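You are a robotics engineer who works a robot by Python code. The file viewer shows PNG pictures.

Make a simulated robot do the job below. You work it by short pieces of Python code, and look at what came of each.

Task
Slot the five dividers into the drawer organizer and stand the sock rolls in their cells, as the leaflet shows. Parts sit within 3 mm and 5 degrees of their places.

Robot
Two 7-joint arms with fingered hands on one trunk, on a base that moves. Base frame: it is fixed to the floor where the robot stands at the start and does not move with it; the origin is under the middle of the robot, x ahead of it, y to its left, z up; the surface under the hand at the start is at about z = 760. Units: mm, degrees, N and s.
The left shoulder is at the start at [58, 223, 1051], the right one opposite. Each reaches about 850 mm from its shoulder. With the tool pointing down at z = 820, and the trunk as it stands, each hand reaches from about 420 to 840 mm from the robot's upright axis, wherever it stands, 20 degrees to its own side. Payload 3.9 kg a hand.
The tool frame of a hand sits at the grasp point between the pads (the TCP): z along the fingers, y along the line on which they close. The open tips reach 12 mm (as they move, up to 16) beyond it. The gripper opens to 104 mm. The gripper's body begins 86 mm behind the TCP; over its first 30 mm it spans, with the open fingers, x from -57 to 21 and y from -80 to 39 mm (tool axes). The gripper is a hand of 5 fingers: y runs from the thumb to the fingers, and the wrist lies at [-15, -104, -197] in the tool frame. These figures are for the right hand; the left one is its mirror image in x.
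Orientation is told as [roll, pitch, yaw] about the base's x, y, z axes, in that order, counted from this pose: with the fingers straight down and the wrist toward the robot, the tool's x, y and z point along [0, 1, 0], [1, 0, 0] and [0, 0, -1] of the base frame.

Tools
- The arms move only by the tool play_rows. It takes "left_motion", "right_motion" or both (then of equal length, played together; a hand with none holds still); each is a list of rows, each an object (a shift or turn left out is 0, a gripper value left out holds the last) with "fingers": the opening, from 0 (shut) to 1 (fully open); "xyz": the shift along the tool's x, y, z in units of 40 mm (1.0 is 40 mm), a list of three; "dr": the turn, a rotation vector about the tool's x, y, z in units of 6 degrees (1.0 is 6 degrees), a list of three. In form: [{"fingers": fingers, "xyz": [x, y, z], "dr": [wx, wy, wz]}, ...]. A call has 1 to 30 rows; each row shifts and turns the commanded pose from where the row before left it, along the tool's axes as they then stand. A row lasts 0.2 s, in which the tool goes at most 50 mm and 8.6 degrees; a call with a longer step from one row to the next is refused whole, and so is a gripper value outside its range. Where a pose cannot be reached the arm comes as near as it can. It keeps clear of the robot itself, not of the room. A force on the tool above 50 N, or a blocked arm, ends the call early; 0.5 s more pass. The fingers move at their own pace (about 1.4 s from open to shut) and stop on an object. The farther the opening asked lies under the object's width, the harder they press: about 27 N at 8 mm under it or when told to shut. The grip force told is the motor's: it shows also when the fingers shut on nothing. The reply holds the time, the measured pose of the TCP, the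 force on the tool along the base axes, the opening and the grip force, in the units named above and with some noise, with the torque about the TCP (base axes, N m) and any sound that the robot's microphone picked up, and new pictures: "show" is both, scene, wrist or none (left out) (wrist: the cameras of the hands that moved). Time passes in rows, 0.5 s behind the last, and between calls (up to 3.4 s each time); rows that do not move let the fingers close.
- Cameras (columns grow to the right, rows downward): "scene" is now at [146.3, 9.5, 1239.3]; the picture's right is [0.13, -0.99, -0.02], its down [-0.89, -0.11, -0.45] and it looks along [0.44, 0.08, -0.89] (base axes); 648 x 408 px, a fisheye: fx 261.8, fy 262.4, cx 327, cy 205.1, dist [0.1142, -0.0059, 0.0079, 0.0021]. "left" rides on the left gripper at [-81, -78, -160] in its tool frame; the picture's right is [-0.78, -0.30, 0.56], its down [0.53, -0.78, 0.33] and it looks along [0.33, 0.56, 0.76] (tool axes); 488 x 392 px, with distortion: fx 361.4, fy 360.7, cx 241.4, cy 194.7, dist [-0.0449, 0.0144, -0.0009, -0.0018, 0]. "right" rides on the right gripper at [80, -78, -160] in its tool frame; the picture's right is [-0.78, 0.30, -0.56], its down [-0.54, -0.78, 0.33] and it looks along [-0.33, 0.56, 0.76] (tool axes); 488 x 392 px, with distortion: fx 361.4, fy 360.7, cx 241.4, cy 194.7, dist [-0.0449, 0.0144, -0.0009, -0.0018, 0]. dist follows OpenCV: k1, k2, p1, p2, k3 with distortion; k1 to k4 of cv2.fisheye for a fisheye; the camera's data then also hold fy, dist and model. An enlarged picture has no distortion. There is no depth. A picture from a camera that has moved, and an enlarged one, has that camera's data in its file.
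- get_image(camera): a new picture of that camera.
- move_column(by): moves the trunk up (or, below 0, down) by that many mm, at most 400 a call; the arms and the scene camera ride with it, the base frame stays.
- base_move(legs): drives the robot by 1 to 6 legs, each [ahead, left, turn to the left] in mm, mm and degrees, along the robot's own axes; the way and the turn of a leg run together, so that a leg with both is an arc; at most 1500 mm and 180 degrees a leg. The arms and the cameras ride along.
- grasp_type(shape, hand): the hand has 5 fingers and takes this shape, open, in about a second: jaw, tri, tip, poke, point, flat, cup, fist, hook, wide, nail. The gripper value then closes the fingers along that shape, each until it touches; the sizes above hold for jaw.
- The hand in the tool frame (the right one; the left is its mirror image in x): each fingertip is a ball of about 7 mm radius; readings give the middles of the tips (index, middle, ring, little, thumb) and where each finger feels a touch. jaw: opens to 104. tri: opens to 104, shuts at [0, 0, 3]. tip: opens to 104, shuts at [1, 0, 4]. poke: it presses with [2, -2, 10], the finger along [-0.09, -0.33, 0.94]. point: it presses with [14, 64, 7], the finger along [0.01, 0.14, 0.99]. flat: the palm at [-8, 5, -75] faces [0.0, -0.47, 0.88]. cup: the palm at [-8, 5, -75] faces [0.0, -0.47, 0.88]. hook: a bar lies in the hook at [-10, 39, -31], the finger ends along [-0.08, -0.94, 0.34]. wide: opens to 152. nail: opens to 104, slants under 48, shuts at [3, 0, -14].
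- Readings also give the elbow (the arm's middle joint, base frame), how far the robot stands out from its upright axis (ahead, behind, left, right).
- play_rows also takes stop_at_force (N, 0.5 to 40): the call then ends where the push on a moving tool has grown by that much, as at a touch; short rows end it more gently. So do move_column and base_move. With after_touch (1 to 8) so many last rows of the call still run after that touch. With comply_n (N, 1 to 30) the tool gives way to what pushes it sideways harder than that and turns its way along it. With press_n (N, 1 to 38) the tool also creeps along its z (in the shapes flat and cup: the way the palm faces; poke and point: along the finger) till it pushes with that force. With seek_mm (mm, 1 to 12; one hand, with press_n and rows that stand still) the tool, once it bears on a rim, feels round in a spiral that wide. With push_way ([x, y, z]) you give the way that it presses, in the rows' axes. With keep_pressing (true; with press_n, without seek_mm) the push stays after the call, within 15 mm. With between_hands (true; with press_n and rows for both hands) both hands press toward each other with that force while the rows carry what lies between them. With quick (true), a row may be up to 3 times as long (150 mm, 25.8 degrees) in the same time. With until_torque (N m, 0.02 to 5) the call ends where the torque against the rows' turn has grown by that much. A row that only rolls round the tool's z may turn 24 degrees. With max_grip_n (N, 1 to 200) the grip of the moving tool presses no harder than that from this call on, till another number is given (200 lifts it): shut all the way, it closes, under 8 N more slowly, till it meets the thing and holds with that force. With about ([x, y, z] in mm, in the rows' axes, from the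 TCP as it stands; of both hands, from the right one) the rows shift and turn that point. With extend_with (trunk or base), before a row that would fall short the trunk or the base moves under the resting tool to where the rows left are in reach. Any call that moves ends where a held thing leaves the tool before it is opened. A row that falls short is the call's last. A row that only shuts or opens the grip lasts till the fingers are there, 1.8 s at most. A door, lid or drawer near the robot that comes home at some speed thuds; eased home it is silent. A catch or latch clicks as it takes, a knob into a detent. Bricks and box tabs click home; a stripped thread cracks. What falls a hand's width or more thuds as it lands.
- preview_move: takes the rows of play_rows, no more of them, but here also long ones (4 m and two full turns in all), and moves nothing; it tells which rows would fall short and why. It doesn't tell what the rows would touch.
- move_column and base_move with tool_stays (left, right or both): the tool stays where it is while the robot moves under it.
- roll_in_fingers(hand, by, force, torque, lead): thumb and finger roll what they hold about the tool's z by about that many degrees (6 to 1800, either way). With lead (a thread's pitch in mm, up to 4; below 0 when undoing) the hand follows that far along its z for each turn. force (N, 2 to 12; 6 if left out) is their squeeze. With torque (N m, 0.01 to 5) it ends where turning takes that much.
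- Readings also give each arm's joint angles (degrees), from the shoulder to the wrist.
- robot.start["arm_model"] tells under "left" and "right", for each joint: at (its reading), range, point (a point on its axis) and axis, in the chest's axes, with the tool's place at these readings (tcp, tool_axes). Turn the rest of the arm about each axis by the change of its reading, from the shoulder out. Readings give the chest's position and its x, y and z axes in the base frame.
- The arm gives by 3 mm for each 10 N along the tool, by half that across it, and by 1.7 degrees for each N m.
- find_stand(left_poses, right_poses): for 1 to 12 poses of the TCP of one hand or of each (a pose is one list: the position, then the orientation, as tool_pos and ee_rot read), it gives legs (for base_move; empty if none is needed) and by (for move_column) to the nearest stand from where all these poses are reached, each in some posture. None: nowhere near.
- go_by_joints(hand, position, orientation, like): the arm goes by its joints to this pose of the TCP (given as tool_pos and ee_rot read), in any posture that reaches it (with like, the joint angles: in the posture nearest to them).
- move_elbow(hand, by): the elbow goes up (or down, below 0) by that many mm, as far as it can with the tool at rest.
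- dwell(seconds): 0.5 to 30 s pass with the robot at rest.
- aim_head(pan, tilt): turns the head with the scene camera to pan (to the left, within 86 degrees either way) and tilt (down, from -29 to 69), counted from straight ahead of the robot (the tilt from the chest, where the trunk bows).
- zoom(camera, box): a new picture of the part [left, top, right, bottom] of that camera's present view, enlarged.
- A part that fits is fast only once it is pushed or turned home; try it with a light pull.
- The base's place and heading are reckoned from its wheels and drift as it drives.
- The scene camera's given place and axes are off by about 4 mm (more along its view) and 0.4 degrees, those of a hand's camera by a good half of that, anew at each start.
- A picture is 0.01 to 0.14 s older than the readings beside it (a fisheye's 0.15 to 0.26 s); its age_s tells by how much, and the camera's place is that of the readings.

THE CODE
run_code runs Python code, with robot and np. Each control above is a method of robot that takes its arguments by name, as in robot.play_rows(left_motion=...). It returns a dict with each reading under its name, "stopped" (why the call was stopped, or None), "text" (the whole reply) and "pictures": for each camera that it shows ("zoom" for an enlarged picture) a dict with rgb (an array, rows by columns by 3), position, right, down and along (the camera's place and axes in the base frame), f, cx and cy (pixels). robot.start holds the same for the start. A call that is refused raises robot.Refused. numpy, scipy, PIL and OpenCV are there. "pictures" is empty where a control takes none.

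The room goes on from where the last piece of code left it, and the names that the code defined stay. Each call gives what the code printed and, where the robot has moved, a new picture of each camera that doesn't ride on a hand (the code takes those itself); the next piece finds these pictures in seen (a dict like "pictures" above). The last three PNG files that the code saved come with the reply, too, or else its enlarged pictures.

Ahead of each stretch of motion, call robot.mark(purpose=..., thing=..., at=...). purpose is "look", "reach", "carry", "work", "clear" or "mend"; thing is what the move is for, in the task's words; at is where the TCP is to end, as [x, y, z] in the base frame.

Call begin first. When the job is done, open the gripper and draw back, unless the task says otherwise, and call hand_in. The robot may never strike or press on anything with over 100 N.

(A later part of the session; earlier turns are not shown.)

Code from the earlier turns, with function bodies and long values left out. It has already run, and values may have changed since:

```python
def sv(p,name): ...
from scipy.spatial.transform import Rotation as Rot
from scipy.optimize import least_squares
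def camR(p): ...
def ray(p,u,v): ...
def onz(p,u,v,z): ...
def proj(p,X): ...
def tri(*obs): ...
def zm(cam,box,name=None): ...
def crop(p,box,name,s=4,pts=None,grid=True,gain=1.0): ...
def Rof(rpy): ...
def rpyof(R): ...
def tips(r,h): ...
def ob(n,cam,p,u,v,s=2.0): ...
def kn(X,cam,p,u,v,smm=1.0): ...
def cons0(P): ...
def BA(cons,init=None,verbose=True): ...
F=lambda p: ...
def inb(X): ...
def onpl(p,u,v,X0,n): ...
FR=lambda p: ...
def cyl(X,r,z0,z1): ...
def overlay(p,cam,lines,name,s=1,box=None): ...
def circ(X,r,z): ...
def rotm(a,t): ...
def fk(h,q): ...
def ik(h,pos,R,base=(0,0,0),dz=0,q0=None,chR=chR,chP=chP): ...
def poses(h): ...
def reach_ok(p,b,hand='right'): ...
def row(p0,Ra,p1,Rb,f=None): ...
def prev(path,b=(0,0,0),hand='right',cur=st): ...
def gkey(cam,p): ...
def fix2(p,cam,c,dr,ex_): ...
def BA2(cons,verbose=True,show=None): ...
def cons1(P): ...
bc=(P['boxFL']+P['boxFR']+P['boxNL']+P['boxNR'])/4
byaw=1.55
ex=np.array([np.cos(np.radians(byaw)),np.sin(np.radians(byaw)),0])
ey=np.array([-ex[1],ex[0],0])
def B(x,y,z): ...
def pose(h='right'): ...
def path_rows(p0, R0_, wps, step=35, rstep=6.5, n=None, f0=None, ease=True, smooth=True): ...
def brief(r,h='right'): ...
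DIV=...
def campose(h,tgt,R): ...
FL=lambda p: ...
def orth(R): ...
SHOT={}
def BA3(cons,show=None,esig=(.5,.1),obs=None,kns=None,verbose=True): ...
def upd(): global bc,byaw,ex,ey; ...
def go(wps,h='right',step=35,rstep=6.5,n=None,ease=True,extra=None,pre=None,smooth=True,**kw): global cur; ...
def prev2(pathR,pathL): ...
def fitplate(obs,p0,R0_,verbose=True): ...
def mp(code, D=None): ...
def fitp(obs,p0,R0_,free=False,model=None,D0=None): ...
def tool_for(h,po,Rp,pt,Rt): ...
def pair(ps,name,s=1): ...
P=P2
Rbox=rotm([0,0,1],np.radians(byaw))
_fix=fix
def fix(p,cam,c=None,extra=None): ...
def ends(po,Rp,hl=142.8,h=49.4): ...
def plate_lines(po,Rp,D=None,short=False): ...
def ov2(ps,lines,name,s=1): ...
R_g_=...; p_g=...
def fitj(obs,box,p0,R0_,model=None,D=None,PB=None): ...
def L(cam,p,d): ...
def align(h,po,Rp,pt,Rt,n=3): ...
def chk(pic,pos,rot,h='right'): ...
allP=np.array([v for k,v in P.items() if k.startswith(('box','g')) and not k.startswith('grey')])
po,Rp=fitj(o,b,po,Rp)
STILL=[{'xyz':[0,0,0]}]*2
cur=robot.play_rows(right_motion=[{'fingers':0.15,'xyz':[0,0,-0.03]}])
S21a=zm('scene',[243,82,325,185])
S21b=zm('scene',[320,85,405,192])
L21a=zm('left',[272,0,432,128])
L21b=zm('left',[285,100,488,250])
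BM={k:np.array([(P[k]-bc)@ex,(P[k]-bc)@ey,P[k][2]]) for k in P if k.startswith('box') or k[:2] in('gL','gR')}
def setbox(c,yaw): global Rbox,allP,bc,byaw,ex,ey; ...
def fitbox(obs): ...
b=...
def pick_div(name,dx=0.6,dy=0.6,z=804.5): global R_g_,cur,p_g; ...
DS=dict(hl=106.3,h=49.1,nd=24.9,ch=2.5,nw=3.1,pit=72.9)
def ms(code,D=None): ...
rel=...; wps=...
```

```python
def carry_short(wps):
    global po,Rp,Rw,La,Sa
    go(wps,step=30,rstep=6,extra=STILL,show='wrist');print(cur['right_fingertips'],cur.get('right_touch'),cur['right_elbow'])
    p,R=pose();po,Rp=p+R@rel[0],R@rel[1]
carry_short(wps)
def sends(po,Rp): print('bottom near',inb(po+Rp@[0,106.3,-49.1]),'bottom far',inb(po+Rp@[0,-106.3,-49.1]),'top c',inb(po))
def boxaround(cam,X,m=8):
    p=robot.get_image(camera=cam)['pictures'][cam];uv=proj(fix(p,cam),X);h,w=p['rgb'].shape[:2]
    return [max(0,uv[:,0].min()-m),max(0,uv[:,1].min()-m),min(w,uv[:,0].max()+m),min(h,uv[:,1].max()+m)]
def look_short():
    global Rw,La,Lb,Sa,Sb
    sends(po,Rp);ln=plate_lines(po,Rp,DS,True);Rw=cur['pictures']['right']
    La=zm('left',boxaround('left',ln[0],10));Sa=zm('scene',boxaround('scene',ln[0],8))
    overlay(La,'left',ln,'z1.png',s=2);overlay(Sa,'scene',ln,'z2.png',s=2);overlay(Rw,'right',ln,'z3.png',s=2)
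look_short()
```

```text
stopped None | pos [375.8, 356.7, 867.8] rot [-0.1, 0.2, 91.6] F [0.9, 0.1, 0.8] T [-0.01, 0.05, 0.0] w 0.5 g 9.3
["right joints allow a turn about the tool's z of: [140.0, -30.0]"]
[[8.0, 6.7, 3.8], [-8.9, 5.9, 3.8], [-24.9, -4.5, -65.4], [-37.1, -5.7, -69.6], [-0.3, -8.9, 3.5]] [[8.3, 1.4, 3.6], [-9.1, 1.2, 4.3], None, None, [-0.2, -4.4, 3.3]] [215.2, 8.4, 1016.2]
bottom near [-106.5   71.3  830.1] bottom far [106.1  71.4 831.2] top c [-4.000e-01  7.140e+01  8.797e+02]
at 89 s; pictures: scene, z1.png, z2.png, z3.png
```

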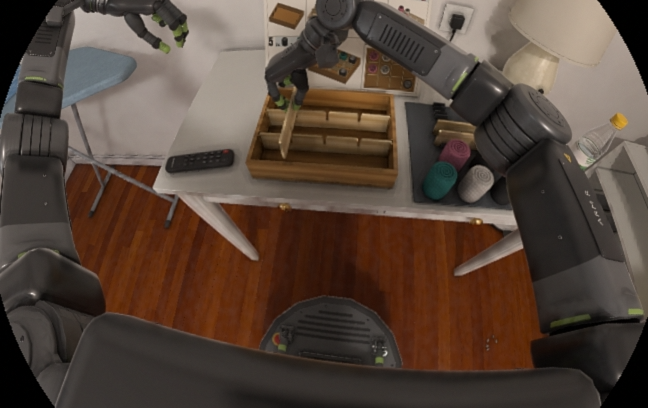

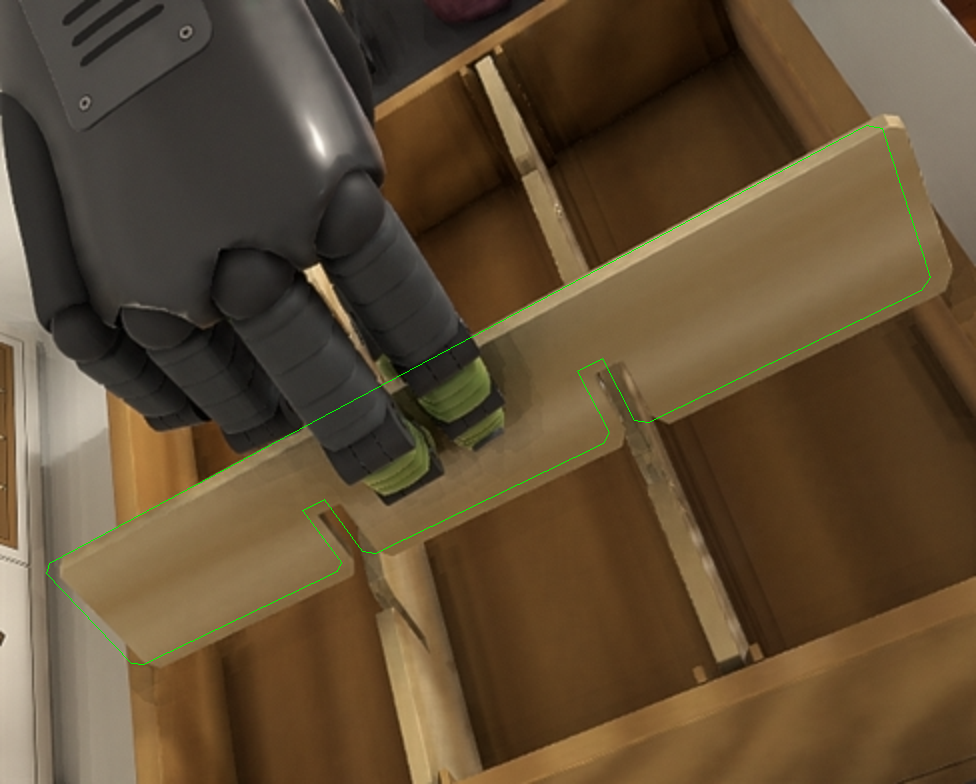

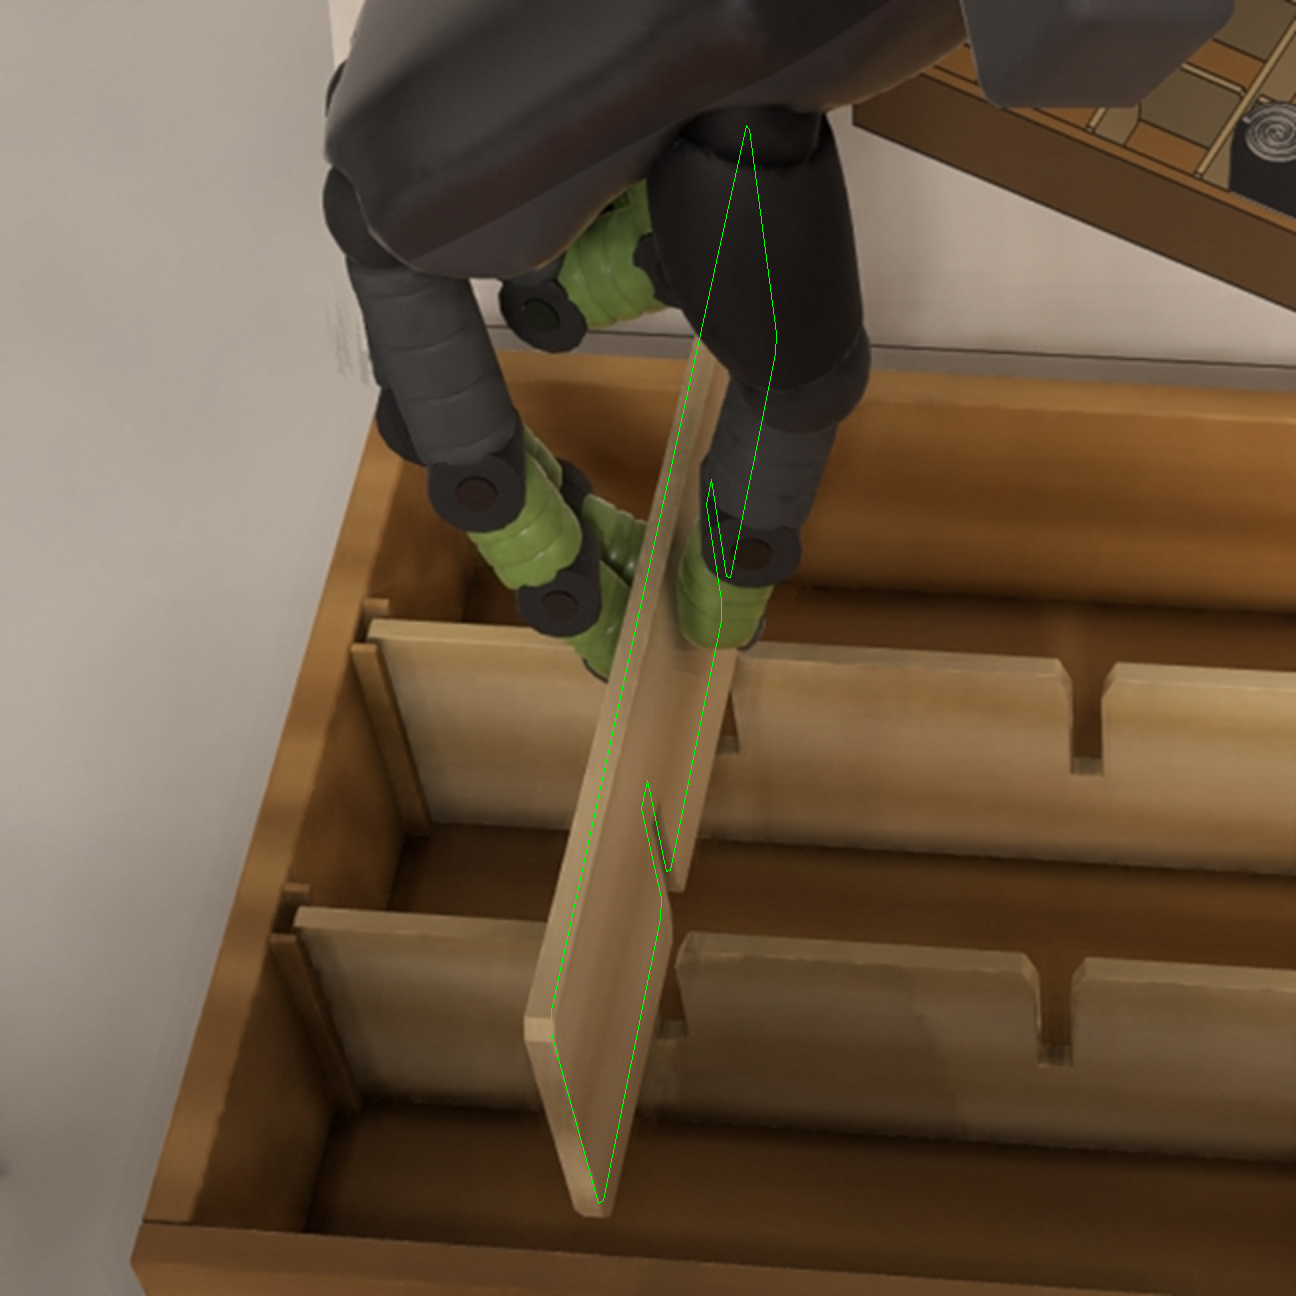

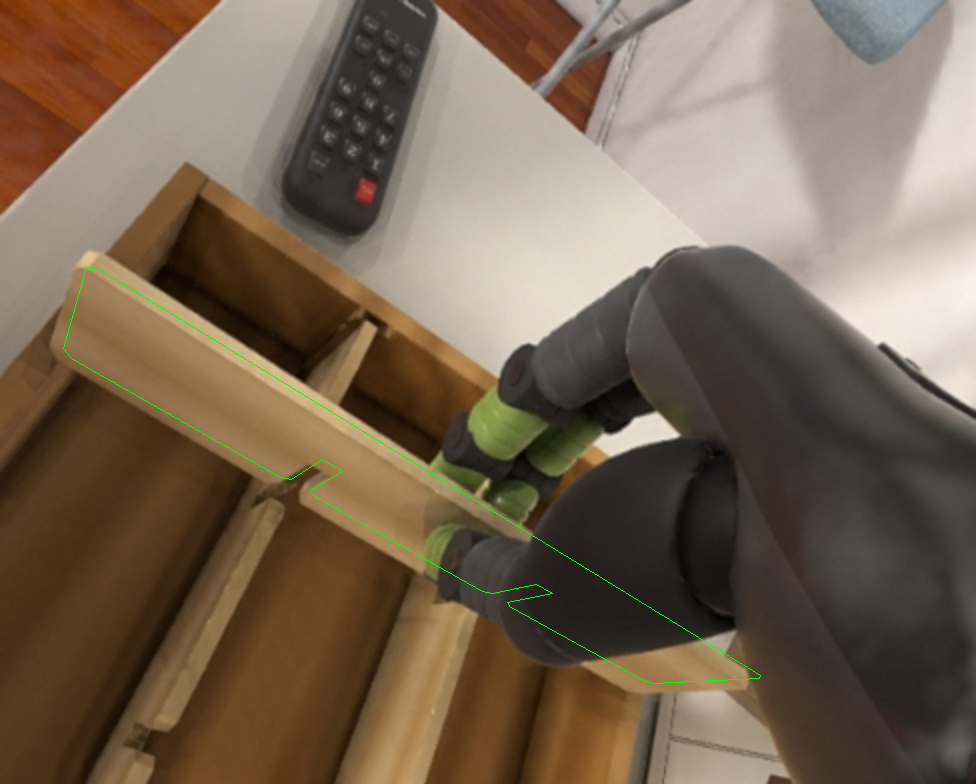

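```python
def L2x(cam,p,d,s=2): return [(cam,p,k,(v[0]+.5)/s-.5,(v[1]+.5)/s-.5) for k,v in d.items()]
o=L2x('scene',Sa,dict(nTl=(552,1016),fTl=(524,1018),nUl=(553,1041),nVl=(606,1217),fVl=(577,1215),nt1r=(684,892),nt1l=(672,934)))\
 +L2x('left',La,dict(nTl=(886,115),fTl=(888,126),fUl=(904,130),fVl=(951,280),fBl=(943,293),ft1l=(668,423),ft1r=(618,447),fb1l=(623,364),fb1r=(598,376),ft2l=(392,555),ft2r=(349,576),fb2l=(337,505),fb2r=(317,514),fBr=(160,667),fUr=(60,574)))\
 +L2x('right',Rw,dict(fTl=(100,253),nBl=(56,358),nt1l=(281,485),nt1r=(305,503),nVr=(640,693)))
b=L2x('scene',Sa,dict(gLf1=(388,600),gLf0=(377,644),gLn1=(309,885),gLn0=(295,934),boxNLi=(188,1222),boxNL=(130,1259)))+L2x('left',La,dict(gRn1=(460,73),gRn0=(494,50),gLn1=(693,669),gLn0=(748,646)))+L2x('right',Rw,dict(boxNL=(187,162),boxNLi=(198,196)))
po,Rp=fitj(o,b,po,Rp,model=ms,D=DS);sends(po,Rp)
print((Rot.from_matrix((Rbox@rotm([0,0,1],np.pi/2)).T@Rp).as_euler('xyz',degrees=True)).round(2))
fitp(o,po,Rp,free=True,model=ms,D0=DS);
```

```text
origin [374.2 354.4 877.7] rpy [ 0.39  0.77 90.8 ] rms mm 0.61 [('left', 'nTl', -1.3), ('left', 'fb1r', -1.0), ('left', 'fUr', 1.1), ('right', 'nt1l', -3.6)]
{'left': [0.86, -0.4, -0.03, 0.16, -0.04, 0.0], 'right': [-0.19, 0.72, -0.07, 0.12, 0.07, -0.04], 'scene': [-0.37, 0.1, -0.15, 0.04, -0.03, 0.03]}
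bottom near [-108.8   70.6  829.3] bottom far [103.7  67.9 827.9] top c [ -2.2  69.9 877.7]
[ 0.39  0.77 -0.72]
origin [374.  354.5 878.4] rpy [ 0.21  0.89 90.83] res [0.2, 0.6, -0.3, -0.0, 0.1, 0.2, -0.2, 0.1, -0.2, 0.1, -0.3, -0.8, -0.0, 0.4, -1.3, -0.1, 0.0, 0.2, -0.1, -0.2, 0.3, -0.1, -0.0, -0.1, -0.3, 0.3, 0.6, -0.2, -0.3, -0.3, -0.8, 0.1, -0.5, 0.2, 0.7, -0.5, 0.8, -0.2, 0.1, 0.4, -0.7, -0.2, -0.3, 0.3, 0.6, -0.0, 0.6, 0.8, -3.9, -0.6, -1.0, -0.0, 0.0, -0.0, -0.1, 0.2, -0.1, -0.0, 0.0, 0.0]
{'hl': np.float64(106.08), 'h': np.float64(49.9), 'nd': np.float64(24.58), 'ch': np.float64(2.43), 'nw': np.float64(3.24), 'pit': np.float64(73.04)}
at 89 s; pictures: none, as the robot has not moved
```

```python
DS.update(hl=106.1,h=49.5,nd=24.7,nw=3.15,pit=73.0)
def campo(pic): return np.array(pic['position'],float),orth(camR(pic)).T
def align2(po,Rp,pt,Rt,n=3):
    global Rw
    c,Rc=campo(Rw);relc=(Rc.T@(po-c),Rc.T@Rp)
    t,Rr=tool_for('right',po,Rp,pt,Rt);print('cmd',t.round(1),rpyof(Rr).round(2))
    go([(t,Rr)],n=n,ease=False,stop_at_force=3,extra=STILL,show='wrist');print(cur['right_fingertips'],cur.get('right_touch'))
    Rw=cur['pictures']['right'];c,Rc=campo(Rw);return c+Rc@relc[0],Rc@relc[1]
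def Rshort(d=0): return Rbox@rotm([0,0,1],np.radians(90+d))
po,Rp=align2(po,Rp,B(-0.1,72.4,819+49.5+3),Rshort(0.5))
look_short()
```

```text
cmd [377.8 359.4 861.6] [-0.5  -0.57 92.82]
stopped None | pos [378.9, 359.6, 861.4] rot [-0.5, -0.7, 92.5] F [-0.2, 0.5, -0.3] T [-0.01, 0.03, 0.05] w 1.6 g 9.1
["right joints allow a turn about the tool's z of: [140.0, -30.0]"]
[[9.1, 7.5, 4.3], [-8.9, 5.9, 3.8], [-25.2, -4.1, -66.3], [-37.1, -5.7, -69.6], [0.8, -8.5, 1.9]] [[8.4, 2.7, 3.7], [-8.9, 1.2, 4.1], None, None, [-0.2, -3.1, 3.0]]
bottom near [-106.1   71.   823.9] bottom far [106.4  72.3 822.8] top c [4.000e-01 7.160e+01 8.724e+02]
at 91 s; pictures: scene, z1.png, z2.png, z3.png
```

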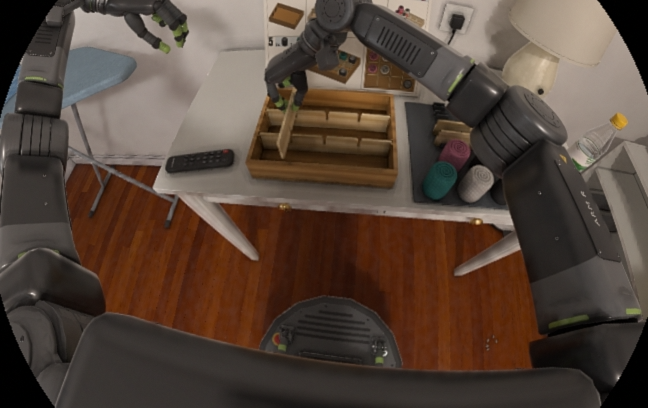

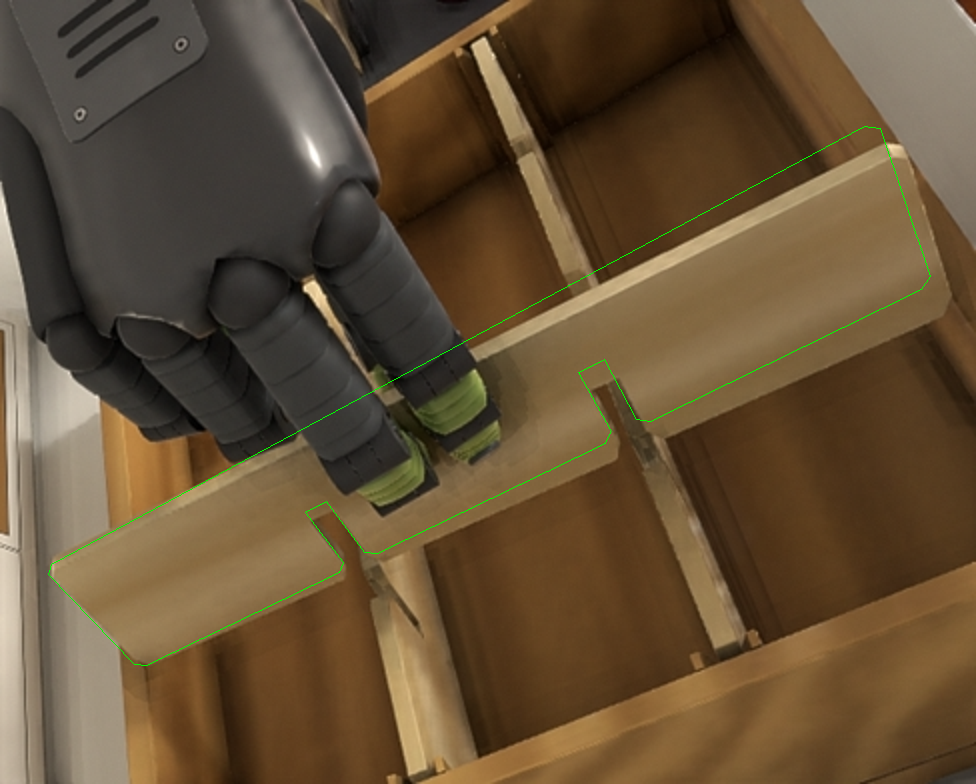

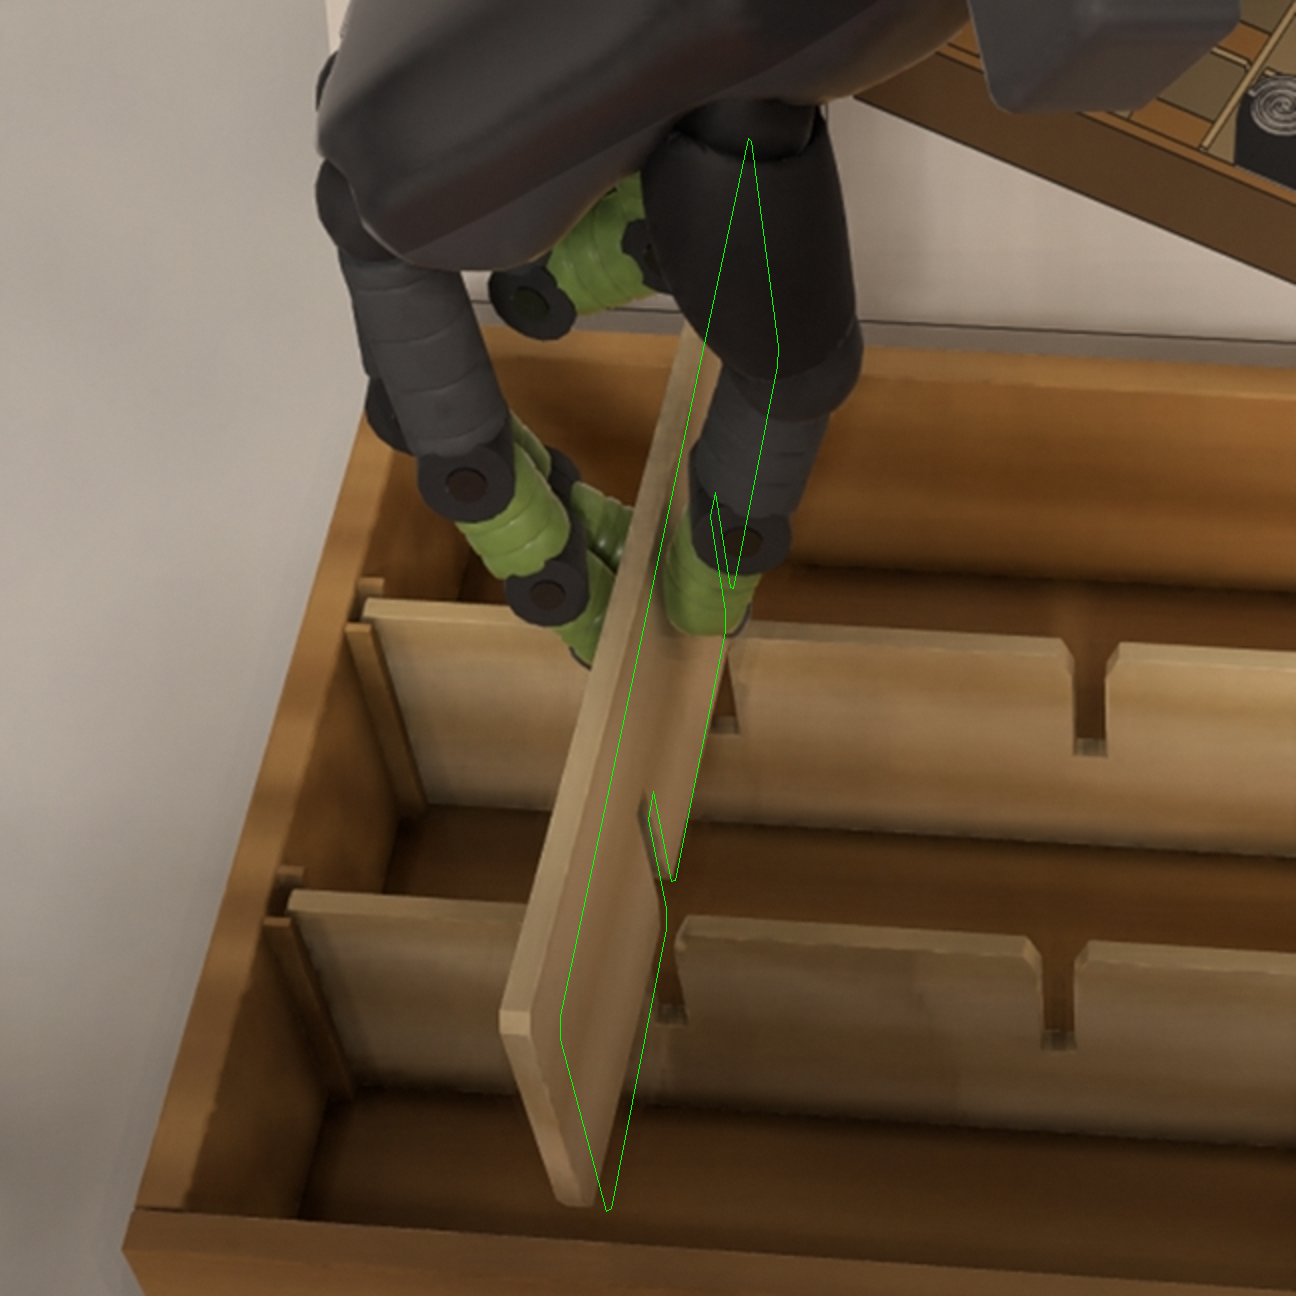

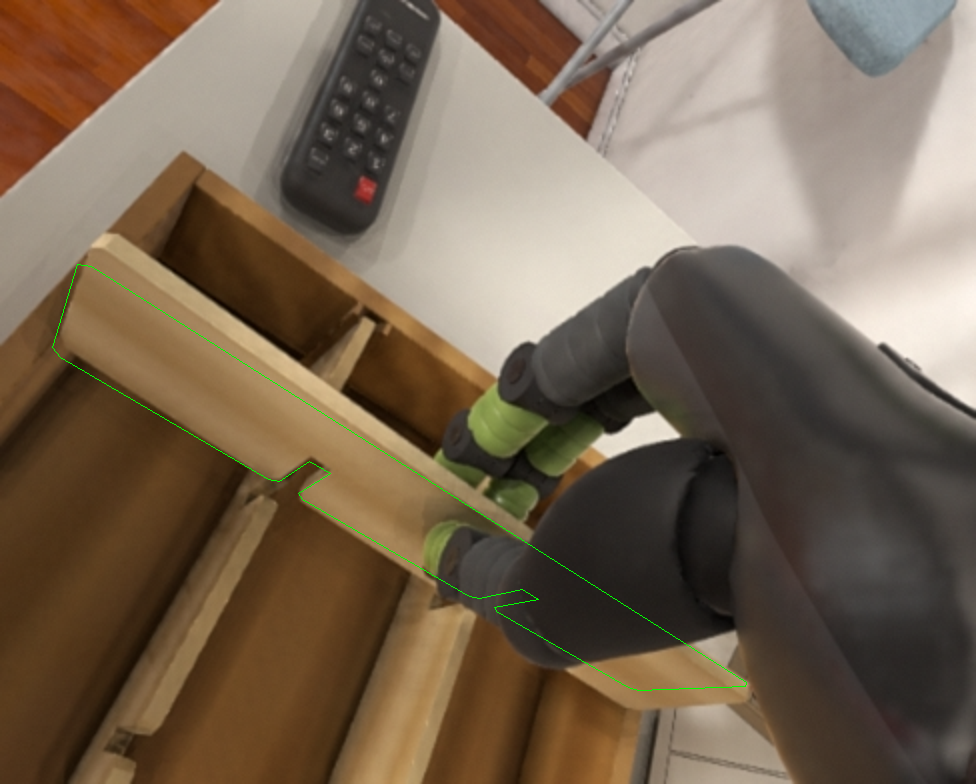

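```python
o=L2x('scene',Sa,dict(nTl=(528,1013),fTl=(500,1011),nUl=(530,1036),nVl=(591,1206),fVl=(560,1203),nt1r=(672,882),nt1l=(659,930)))\
 +L2x('left',La,dict(nTl=(889,144),fTl=(892,157),fUl=(908,160),fVl=(951,303),fBl=(942,317),ft1l=(668,437),ft1r=(614,462),fb1l=(618,381),fb1r=(594,393),ft2l=(381,555),ft2r=(340,578),fb2l=(326,510),fb2r=(307,519),fBr=(145,666),fUr=(52,571)))\
 +L2x('right',Rw,dict(fTl=(118,235),nTl=(108,248),nBl=(62,357),nt1r=(303,500),nVr=(640,709)))
b=L2x('scene',Sa,dict(gLf1=(384,578),gLf0=(372,623),gLn1=(302,869),gLn0=(289,917),boxNLi=(180,1210),boxNL=(121,1248)))+L2x('left',La,dict(gRn1=(455,53),gRn0=(489,31),gLn1=(691,656),gLn0=(747,632),gLf1=(387,776),gLf0=(434,759)))+L2x('right',Rw,dict(boxNL=(184,151),boxNLi=(194,186)))
po,Rp=fitj(o,b,po,Rp,model=ms,D=DS);sends(po,Rp)
def relang(Rp): print('rel',(Rot.from_matrix(Rshort().T@Rp).as_euler('xyz',degrees=True)).round(2))
relang(Rp)
```

```text
origin [376.9 357.7 872.7] rpy [-0.54  2.5  89.34] rms mm 0.62 [('scene', 'nt1r', -1.0), ('left', 'ft1l', -1.8), ('left', 'ft2l', 1.5), ('left', 'fb2l', 1.3), ('left', 'fUr', 1.2), ('right', 'nBl', 1.4), ('right', 'nBl', -1.3), ('left', 'gRn1', 1.2), ('left', 'gRn0', 1.5)]
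{'left': [1.24, -1.49, 0.14, 0.08, -0.05, 0.02], 'right': [0.34, 0.57, -0.22, 0.22, 0.0, -0.03], 'scene': [-0.48, 0.3, -0.08, 0.02, -0.02, -0.01]}
bottom near [-105.2   75.   822.6] bottom far [107.2  67.  824.6] top c [6.000e-01 7.320e+01 8.727e+02]
rel [-0.54  2.5  -2.18]
at 91 s; pictures: none, as the robot has not moved
```

```python
t,Rr=tool_for('right',po,Rp,B(-0.2,72.4,819+49.5+2),Rshort(0.3));print(t.round(1),rpyof(Rr).round(2))
go([(t,Rr),(t+[0,0,-18],Rr)],step=3.5,rstep=1.5,ease=False,smooth=False,stop_at_force=3,extra=STILL[:1],show='wrist');print(cur['right_fingertips'],cur.get('right_touch'))
Rw=cur['pictures']['right'];po,Rp=B(-0.2,72.4,819+49.5-16),Rshort(0.3);look_short()
```

```text
[377.9 359.4 859.3] [-0.1  -3.23 94.96]
stopped stopped in row 8 (right hand): the force on the tool changed by as much as was asked; the commanded pose now lies on the row's line, as far along as the tool got | pos [378.7, 358.3, 848.8] rot [-0.1, -3.3, 95.1] F [2.2, -0.1, 0.6] T [0.03, 0.02, -0.01] w 1.7 g 8.8
["right joints allow a turn about the tool's z of: [140.0, -30.0]", "stopped in row 8 (right hand): the force on the tool changed by as much as was asked; the commanded pose now lies on the row's line, as far along as the tool got"]
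[[9.1, 7.5, 4.3], [-8.9, 5.9, 3.8], [-25.2, -4.1, -66.3], [-37.1, -5.7, -69.6], [0.6, -9.5, 2.1]] [[8.8, 2.3, 4.1], [-8.2, 1.1, 4.0], None, None, [0.3, -2.2, 3.4]]
bottom near [-106.5   71.8  803.4] bottom far [106.1  73.  803.4] top c [-2.000e-01  7.240e+01  8.525e+02]
at 93 s; pictures: scene, z1.png, z2.png, z3.png
```

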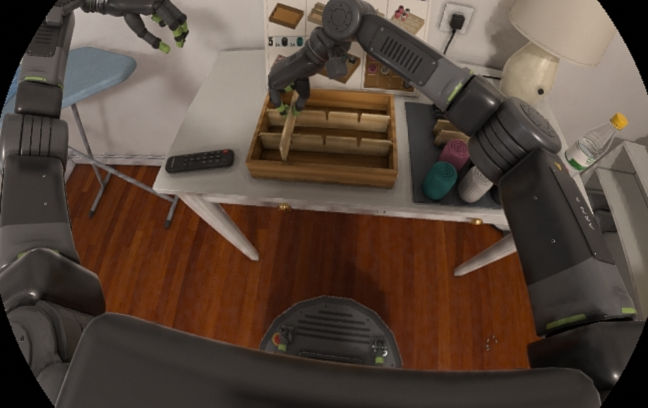

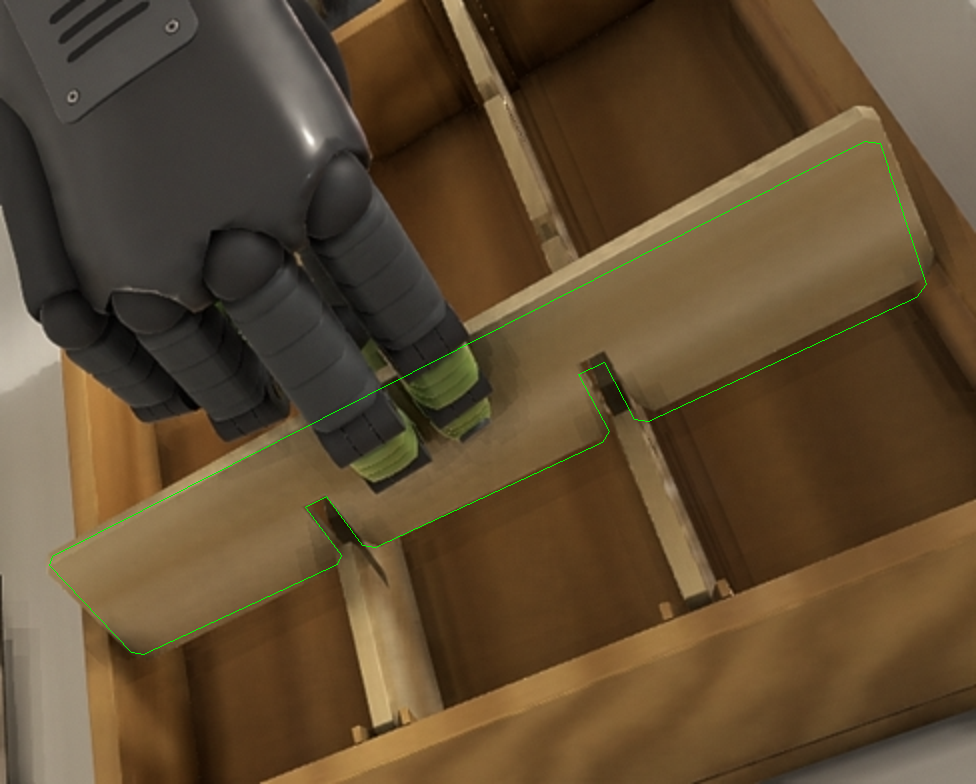

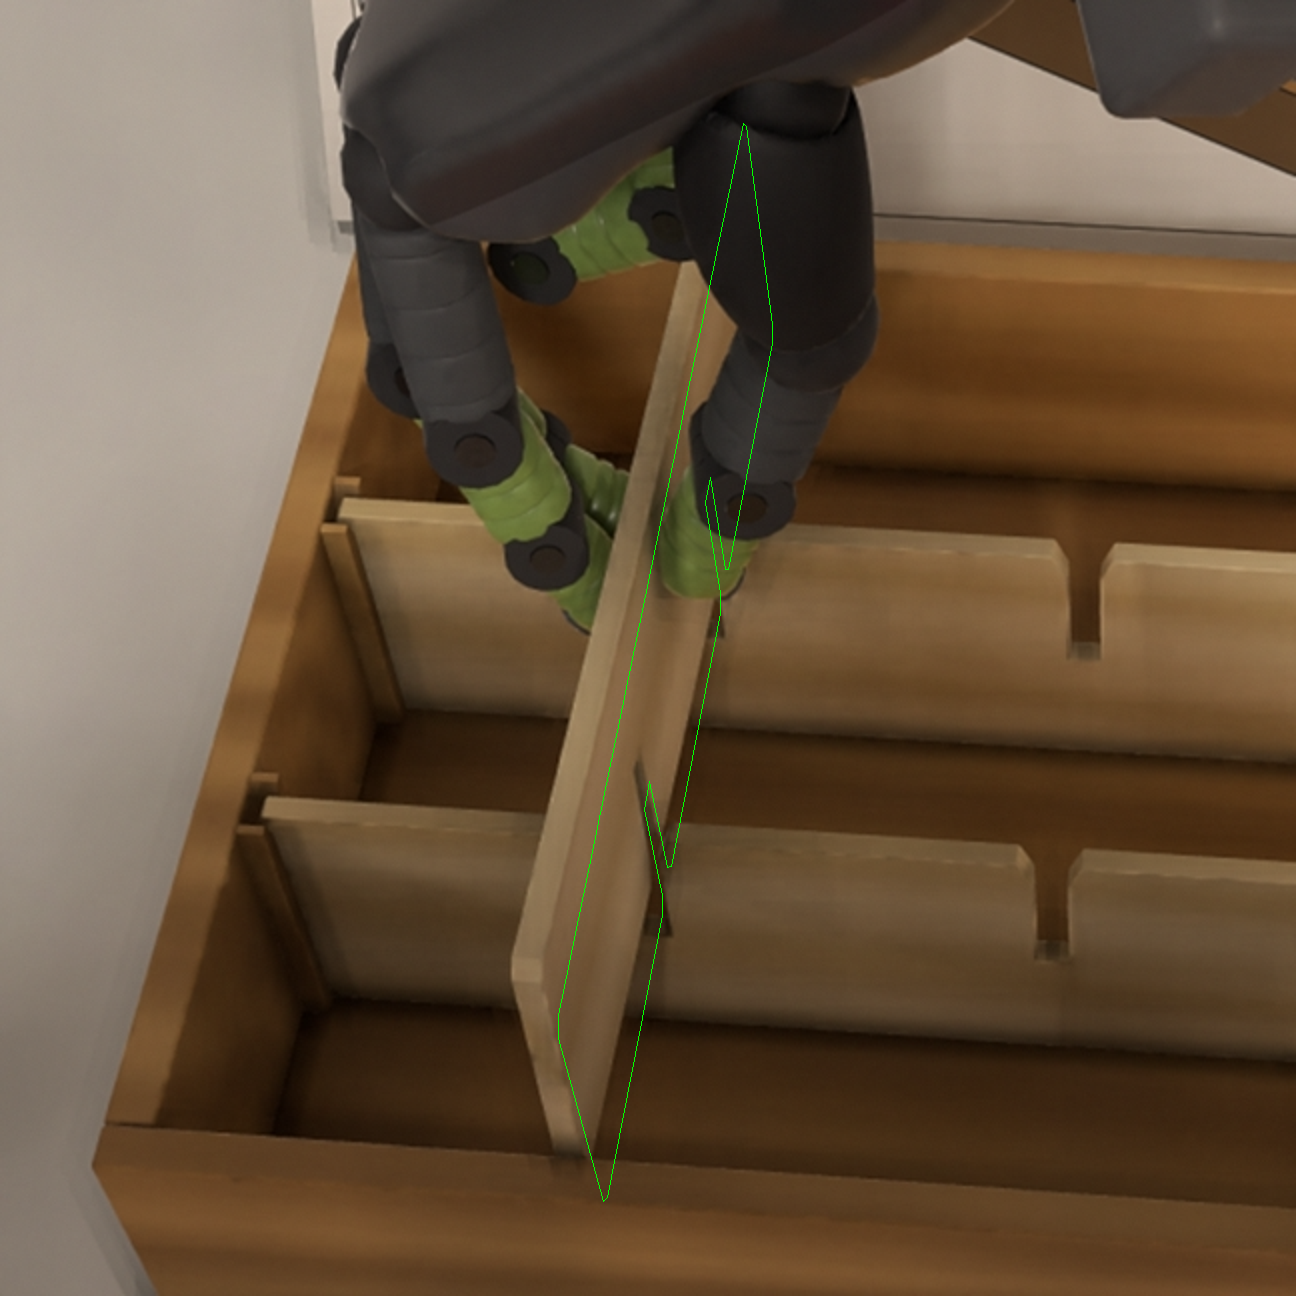

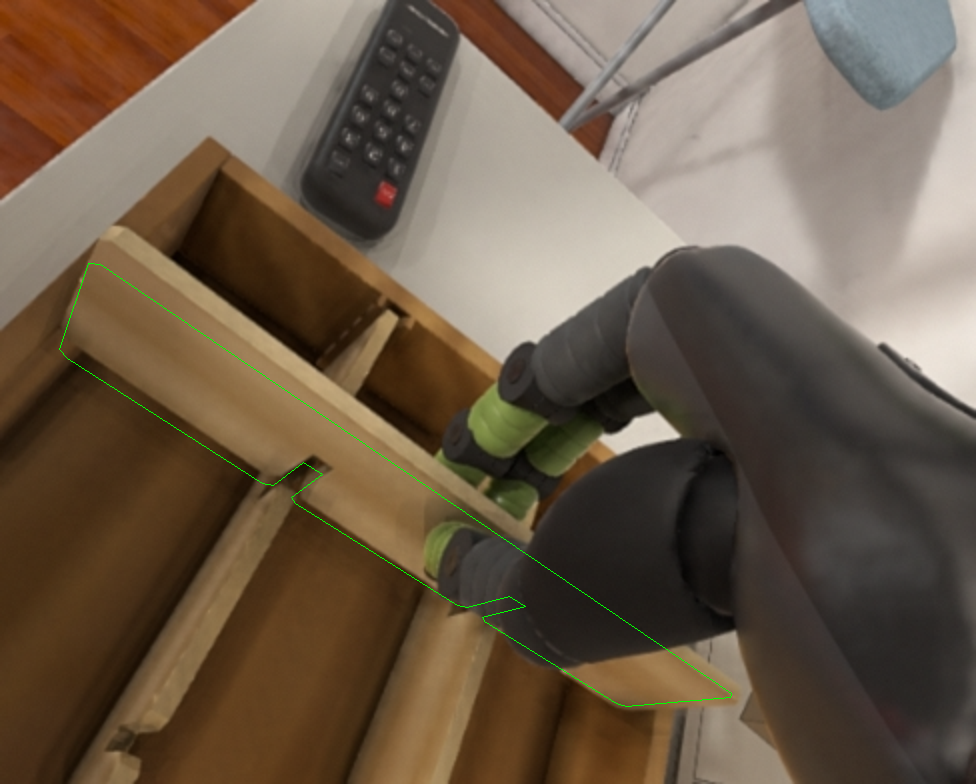

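```python
o=L2x('scene',Sa,dict(nTl=(541,959),fTl=(512,957),nUl=(543,981)))\
 +L2x('left',La,dict(nTl=(859,105),fTl=(863,118),fUl=(880,121),fVl=(934,262),ft1l=(652,416),fb1l=(604,352),fb1r=(581,363),fb2l=(323,496),fb2r=(306,506),fBr=(150,657),fUr=(52,563)))\
 +L2x('right',Rw,dict(fTl=(123,227),nTl=(112,241),nVr=(628,708)))
b=L2x('scene',Sa,dict(gLf1=(360,478),gLf0=(347,524),gLn1=(278,773),gLn0=(263,827),boxNLi=(155,1124),boxNL=(91,1163)))+L2x('left',La,dict(gLn1=(658,605),gLn0=(716,583),gLf1=(350,729),gLf0=(397,711)))+L2x('right',Rw,dict(boxNL=(209,137),boxNLi=(219,172)))
po,Rp=fitj(o,b,po,Rp,model=ms,D=DS);sends(po,Rp);relang(Rp)
```

```text
origin [376.9 356.3 860. ] rpy [ 2.41 -1.52 91.04] rms mm 0.45 [('left', 'fVl', 1.1), ('left', 'fUr', -1.2), ('left', 'fUr', 1.4)]
{'left': [0.28, 0.12, 0.53, -0.09, -0.06, 0.12], 'right': [0.15, 0.87, 0.52, 0.16, 0.04, -0.09], 'scene': [-0.36, -0.06, -0.01, 0.02, -0.01, 0.02]}
bottom near [-107.6   73.9  815.4] bottom far [104.8  72.3 806.5] top c [6.00e-01 7.18e+01 8.60e+02]
rel [ 2.41 -1.52 -0.48]
at 93 s; pictures: none, as the robot has not moved
```

```python
t,Rr=tool_for('right',po,Rp,B(0.6,72.2,860),Rshort(0.2));print(t.round(1),rpyof(Rr).round(2))
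go([(t,Rr),(t+[0,0,-1],Rr),(t+[0,0,-19],Rr)],step=3.5,rstep=1.2,ease=False,smooth=False,stop_at_force=4,extra=STILL,show='wrist');print(cur['right_fingertips'],cur.get('right_touch'),cur.get('right_mean force'))
Rw=cur['pictures']['right'];po,Rp=B(0,72.4,pose()[0][2]+11.2),Rshort(0.2);look_short()
```

```text
[379.1 358.5 848.8] [-2.39 -1.62 95.84]
stopped None | pos [377.6, 360.2, 832.0] rot [-2.2, -1.5, 95.8] F [1.1, 0.8, 0.4] T [0.02, 0.0, 0.01] w 0.2 g 8.5
["right joints allow a turn about the tool's z of: [140.0, -30.0]"]
[[9.0, 5.6, 4.0], [-7.6, 6.3, 3.4], [-25.2, -4.1, -66.3], [-37.1, -5.7, -69.6], [0.0, -9.1, 3.0]] [[9.5, 1.1, 4.0], [-8.7, 1.1, 3.9], None, None, [-0.1, -3.8, 2.4]] [0.7, -0.23, -0.23]
bottom near [-106.3   72.   794.1] bottom far [106.3  72.8 794.1] top c [  0.   72.4 843.2]
at 95 s; pictures: scene, z1.png, z2.png, z3.png
```

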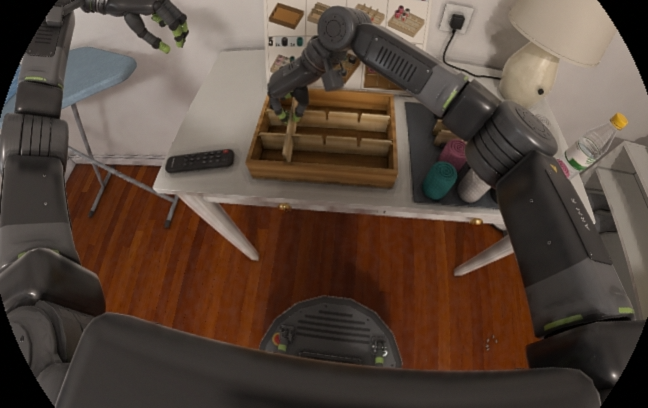

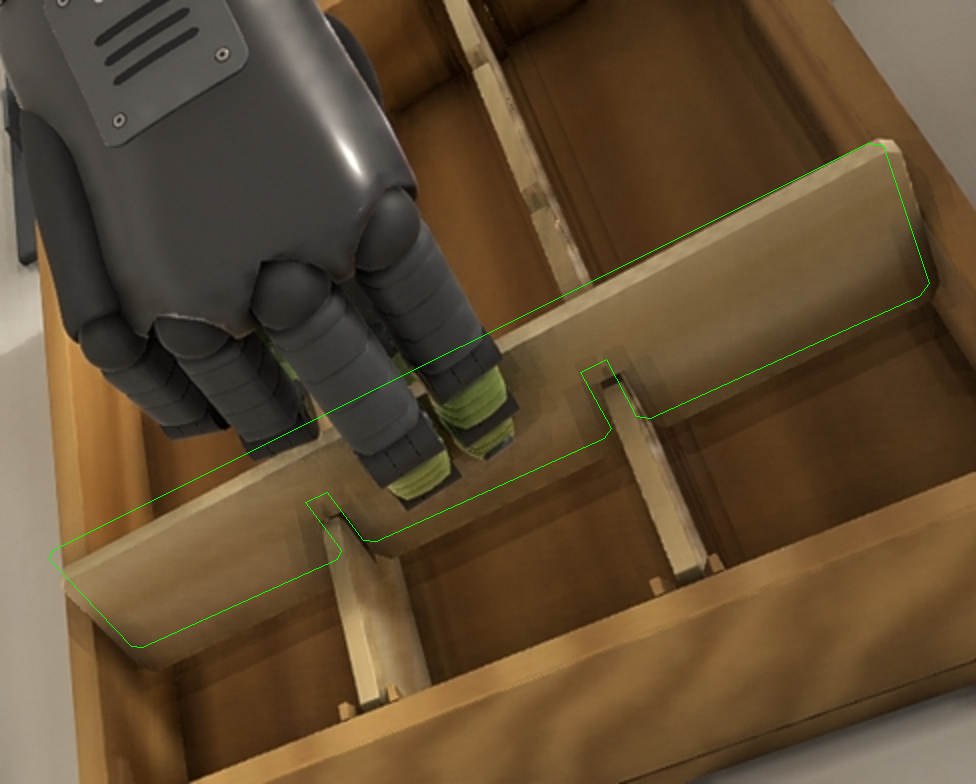

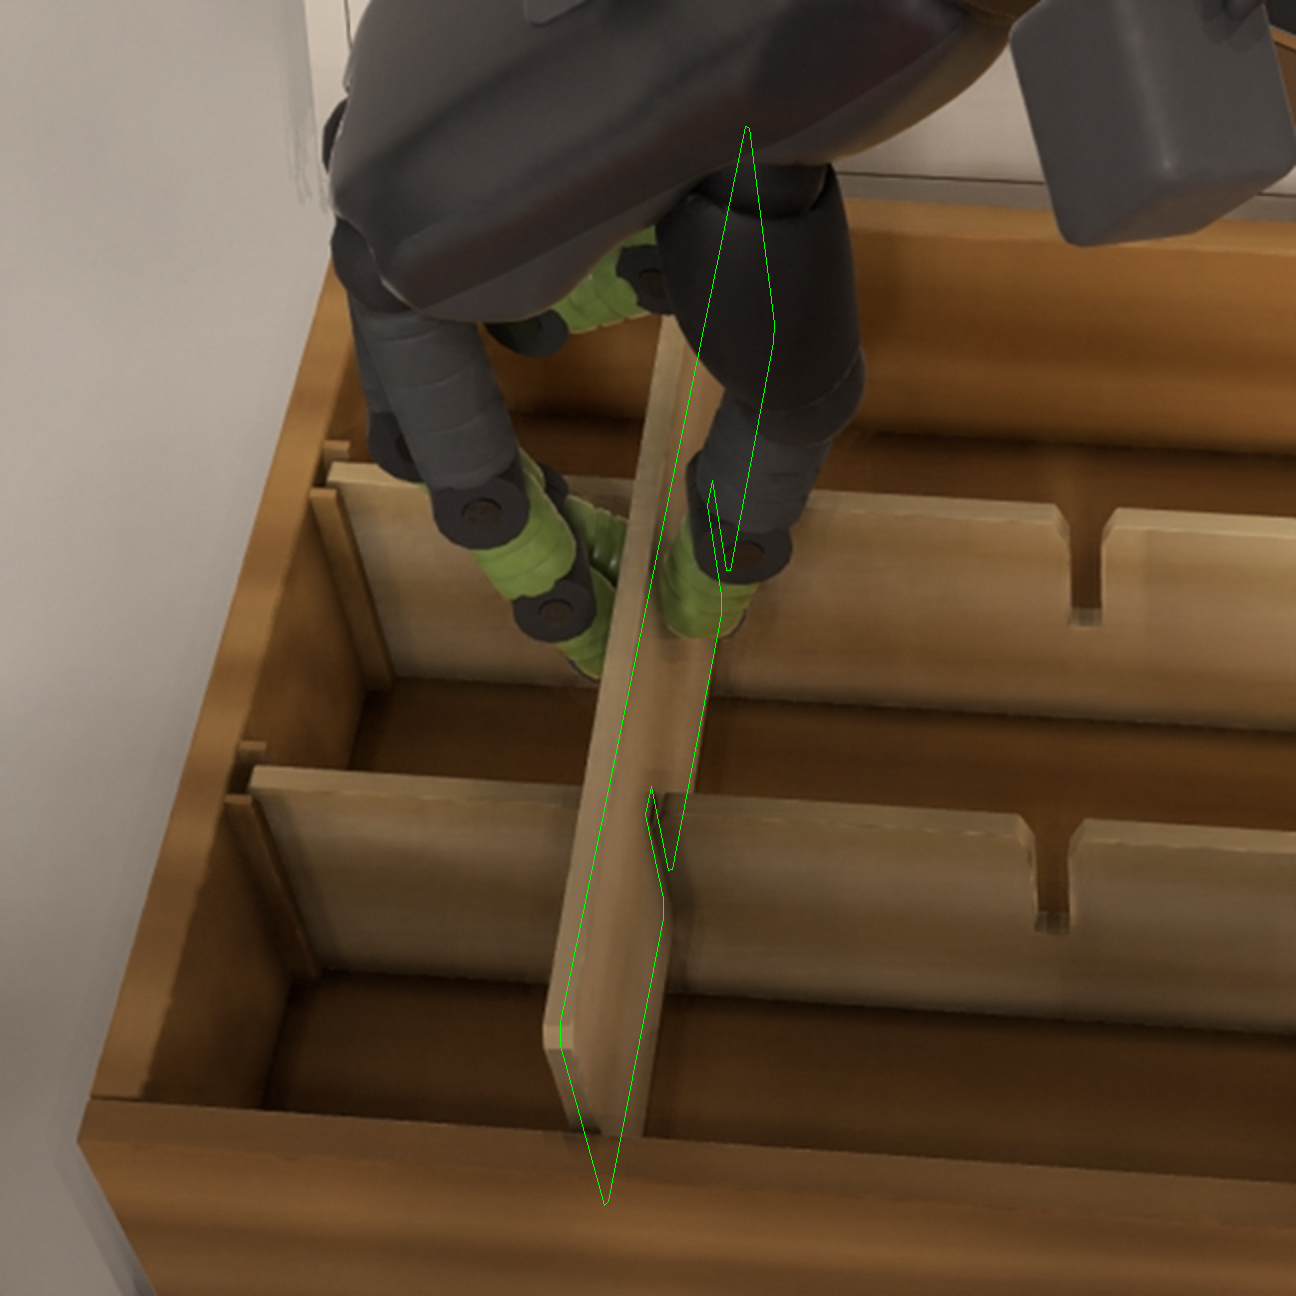

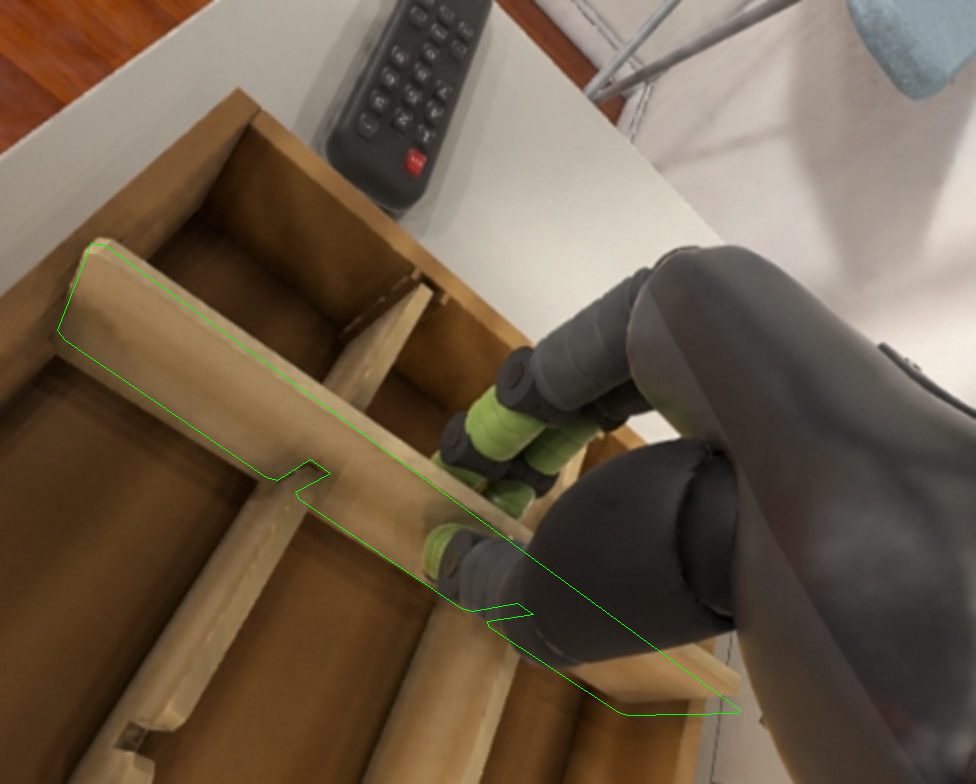

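```python
o=L2x('scene',Sa,dict(nTl=(572,1026),fTl=(543,1025),nUl=(573,1048)))\
 +L2x('left',La,dict(nTl=(886,139),fTl=(889,152),fUl=(905,155),ft1l=(672,427),fb1l=(622,371),fb1r=(599,382),fb2l=(341,514),fb2r=(323,522),fBr=(160,668),fUr=(65,588)))\
 +L2x('right',Rw,dict(fTl=(108,238),nTl=(97,252),nVr=(630,702)))
b=L2x('scene',Sa,dict(gLf1=(350,441),gLf0=(337,489),gLn1=(266,742),gLn0=(251,796),boxNLi=(142,1099),boxNL=(76,1139)))+L2x('left',La,dict(gLn1=(648,580),gLn0=(705,558),gLf1=(337,705),gLf0=(385,687)))+L2x('right',Rw,dict(boxNL=(238,88),boxNLi=(248,125)))
po,Rp=fitj(o,b,po,Rp,model=ms,D=DS);sends(po,Rp);relang(Rp)
```

```text
origin [375.2 359.1 842.4] rpy [ 0.18  2.54 93.96] rms mm 0.44 [('left', 'nTl', -1.4), ('left', 'ft1l', -1.2), ('left', 'fb2l', 1.0)]
{'left': [0.13, -0.04, 0.31, -0.09, -0.03, 0.22], 'right': [-0.42, 0.16, -0.06, -0.02, 0.11, -0.01], 'scene': [-0.31, -0.04, -0.03, 0.04, -0.01, -0.0]}
bottom near [-107.3   67.9  793.6] bottom far [105.1  76.9 793. ] top c [ -1.1  74.6 842.4]
rel [0.18 2.54 2.44]
at 95 s; pictures: none, as the robot has not moved
```

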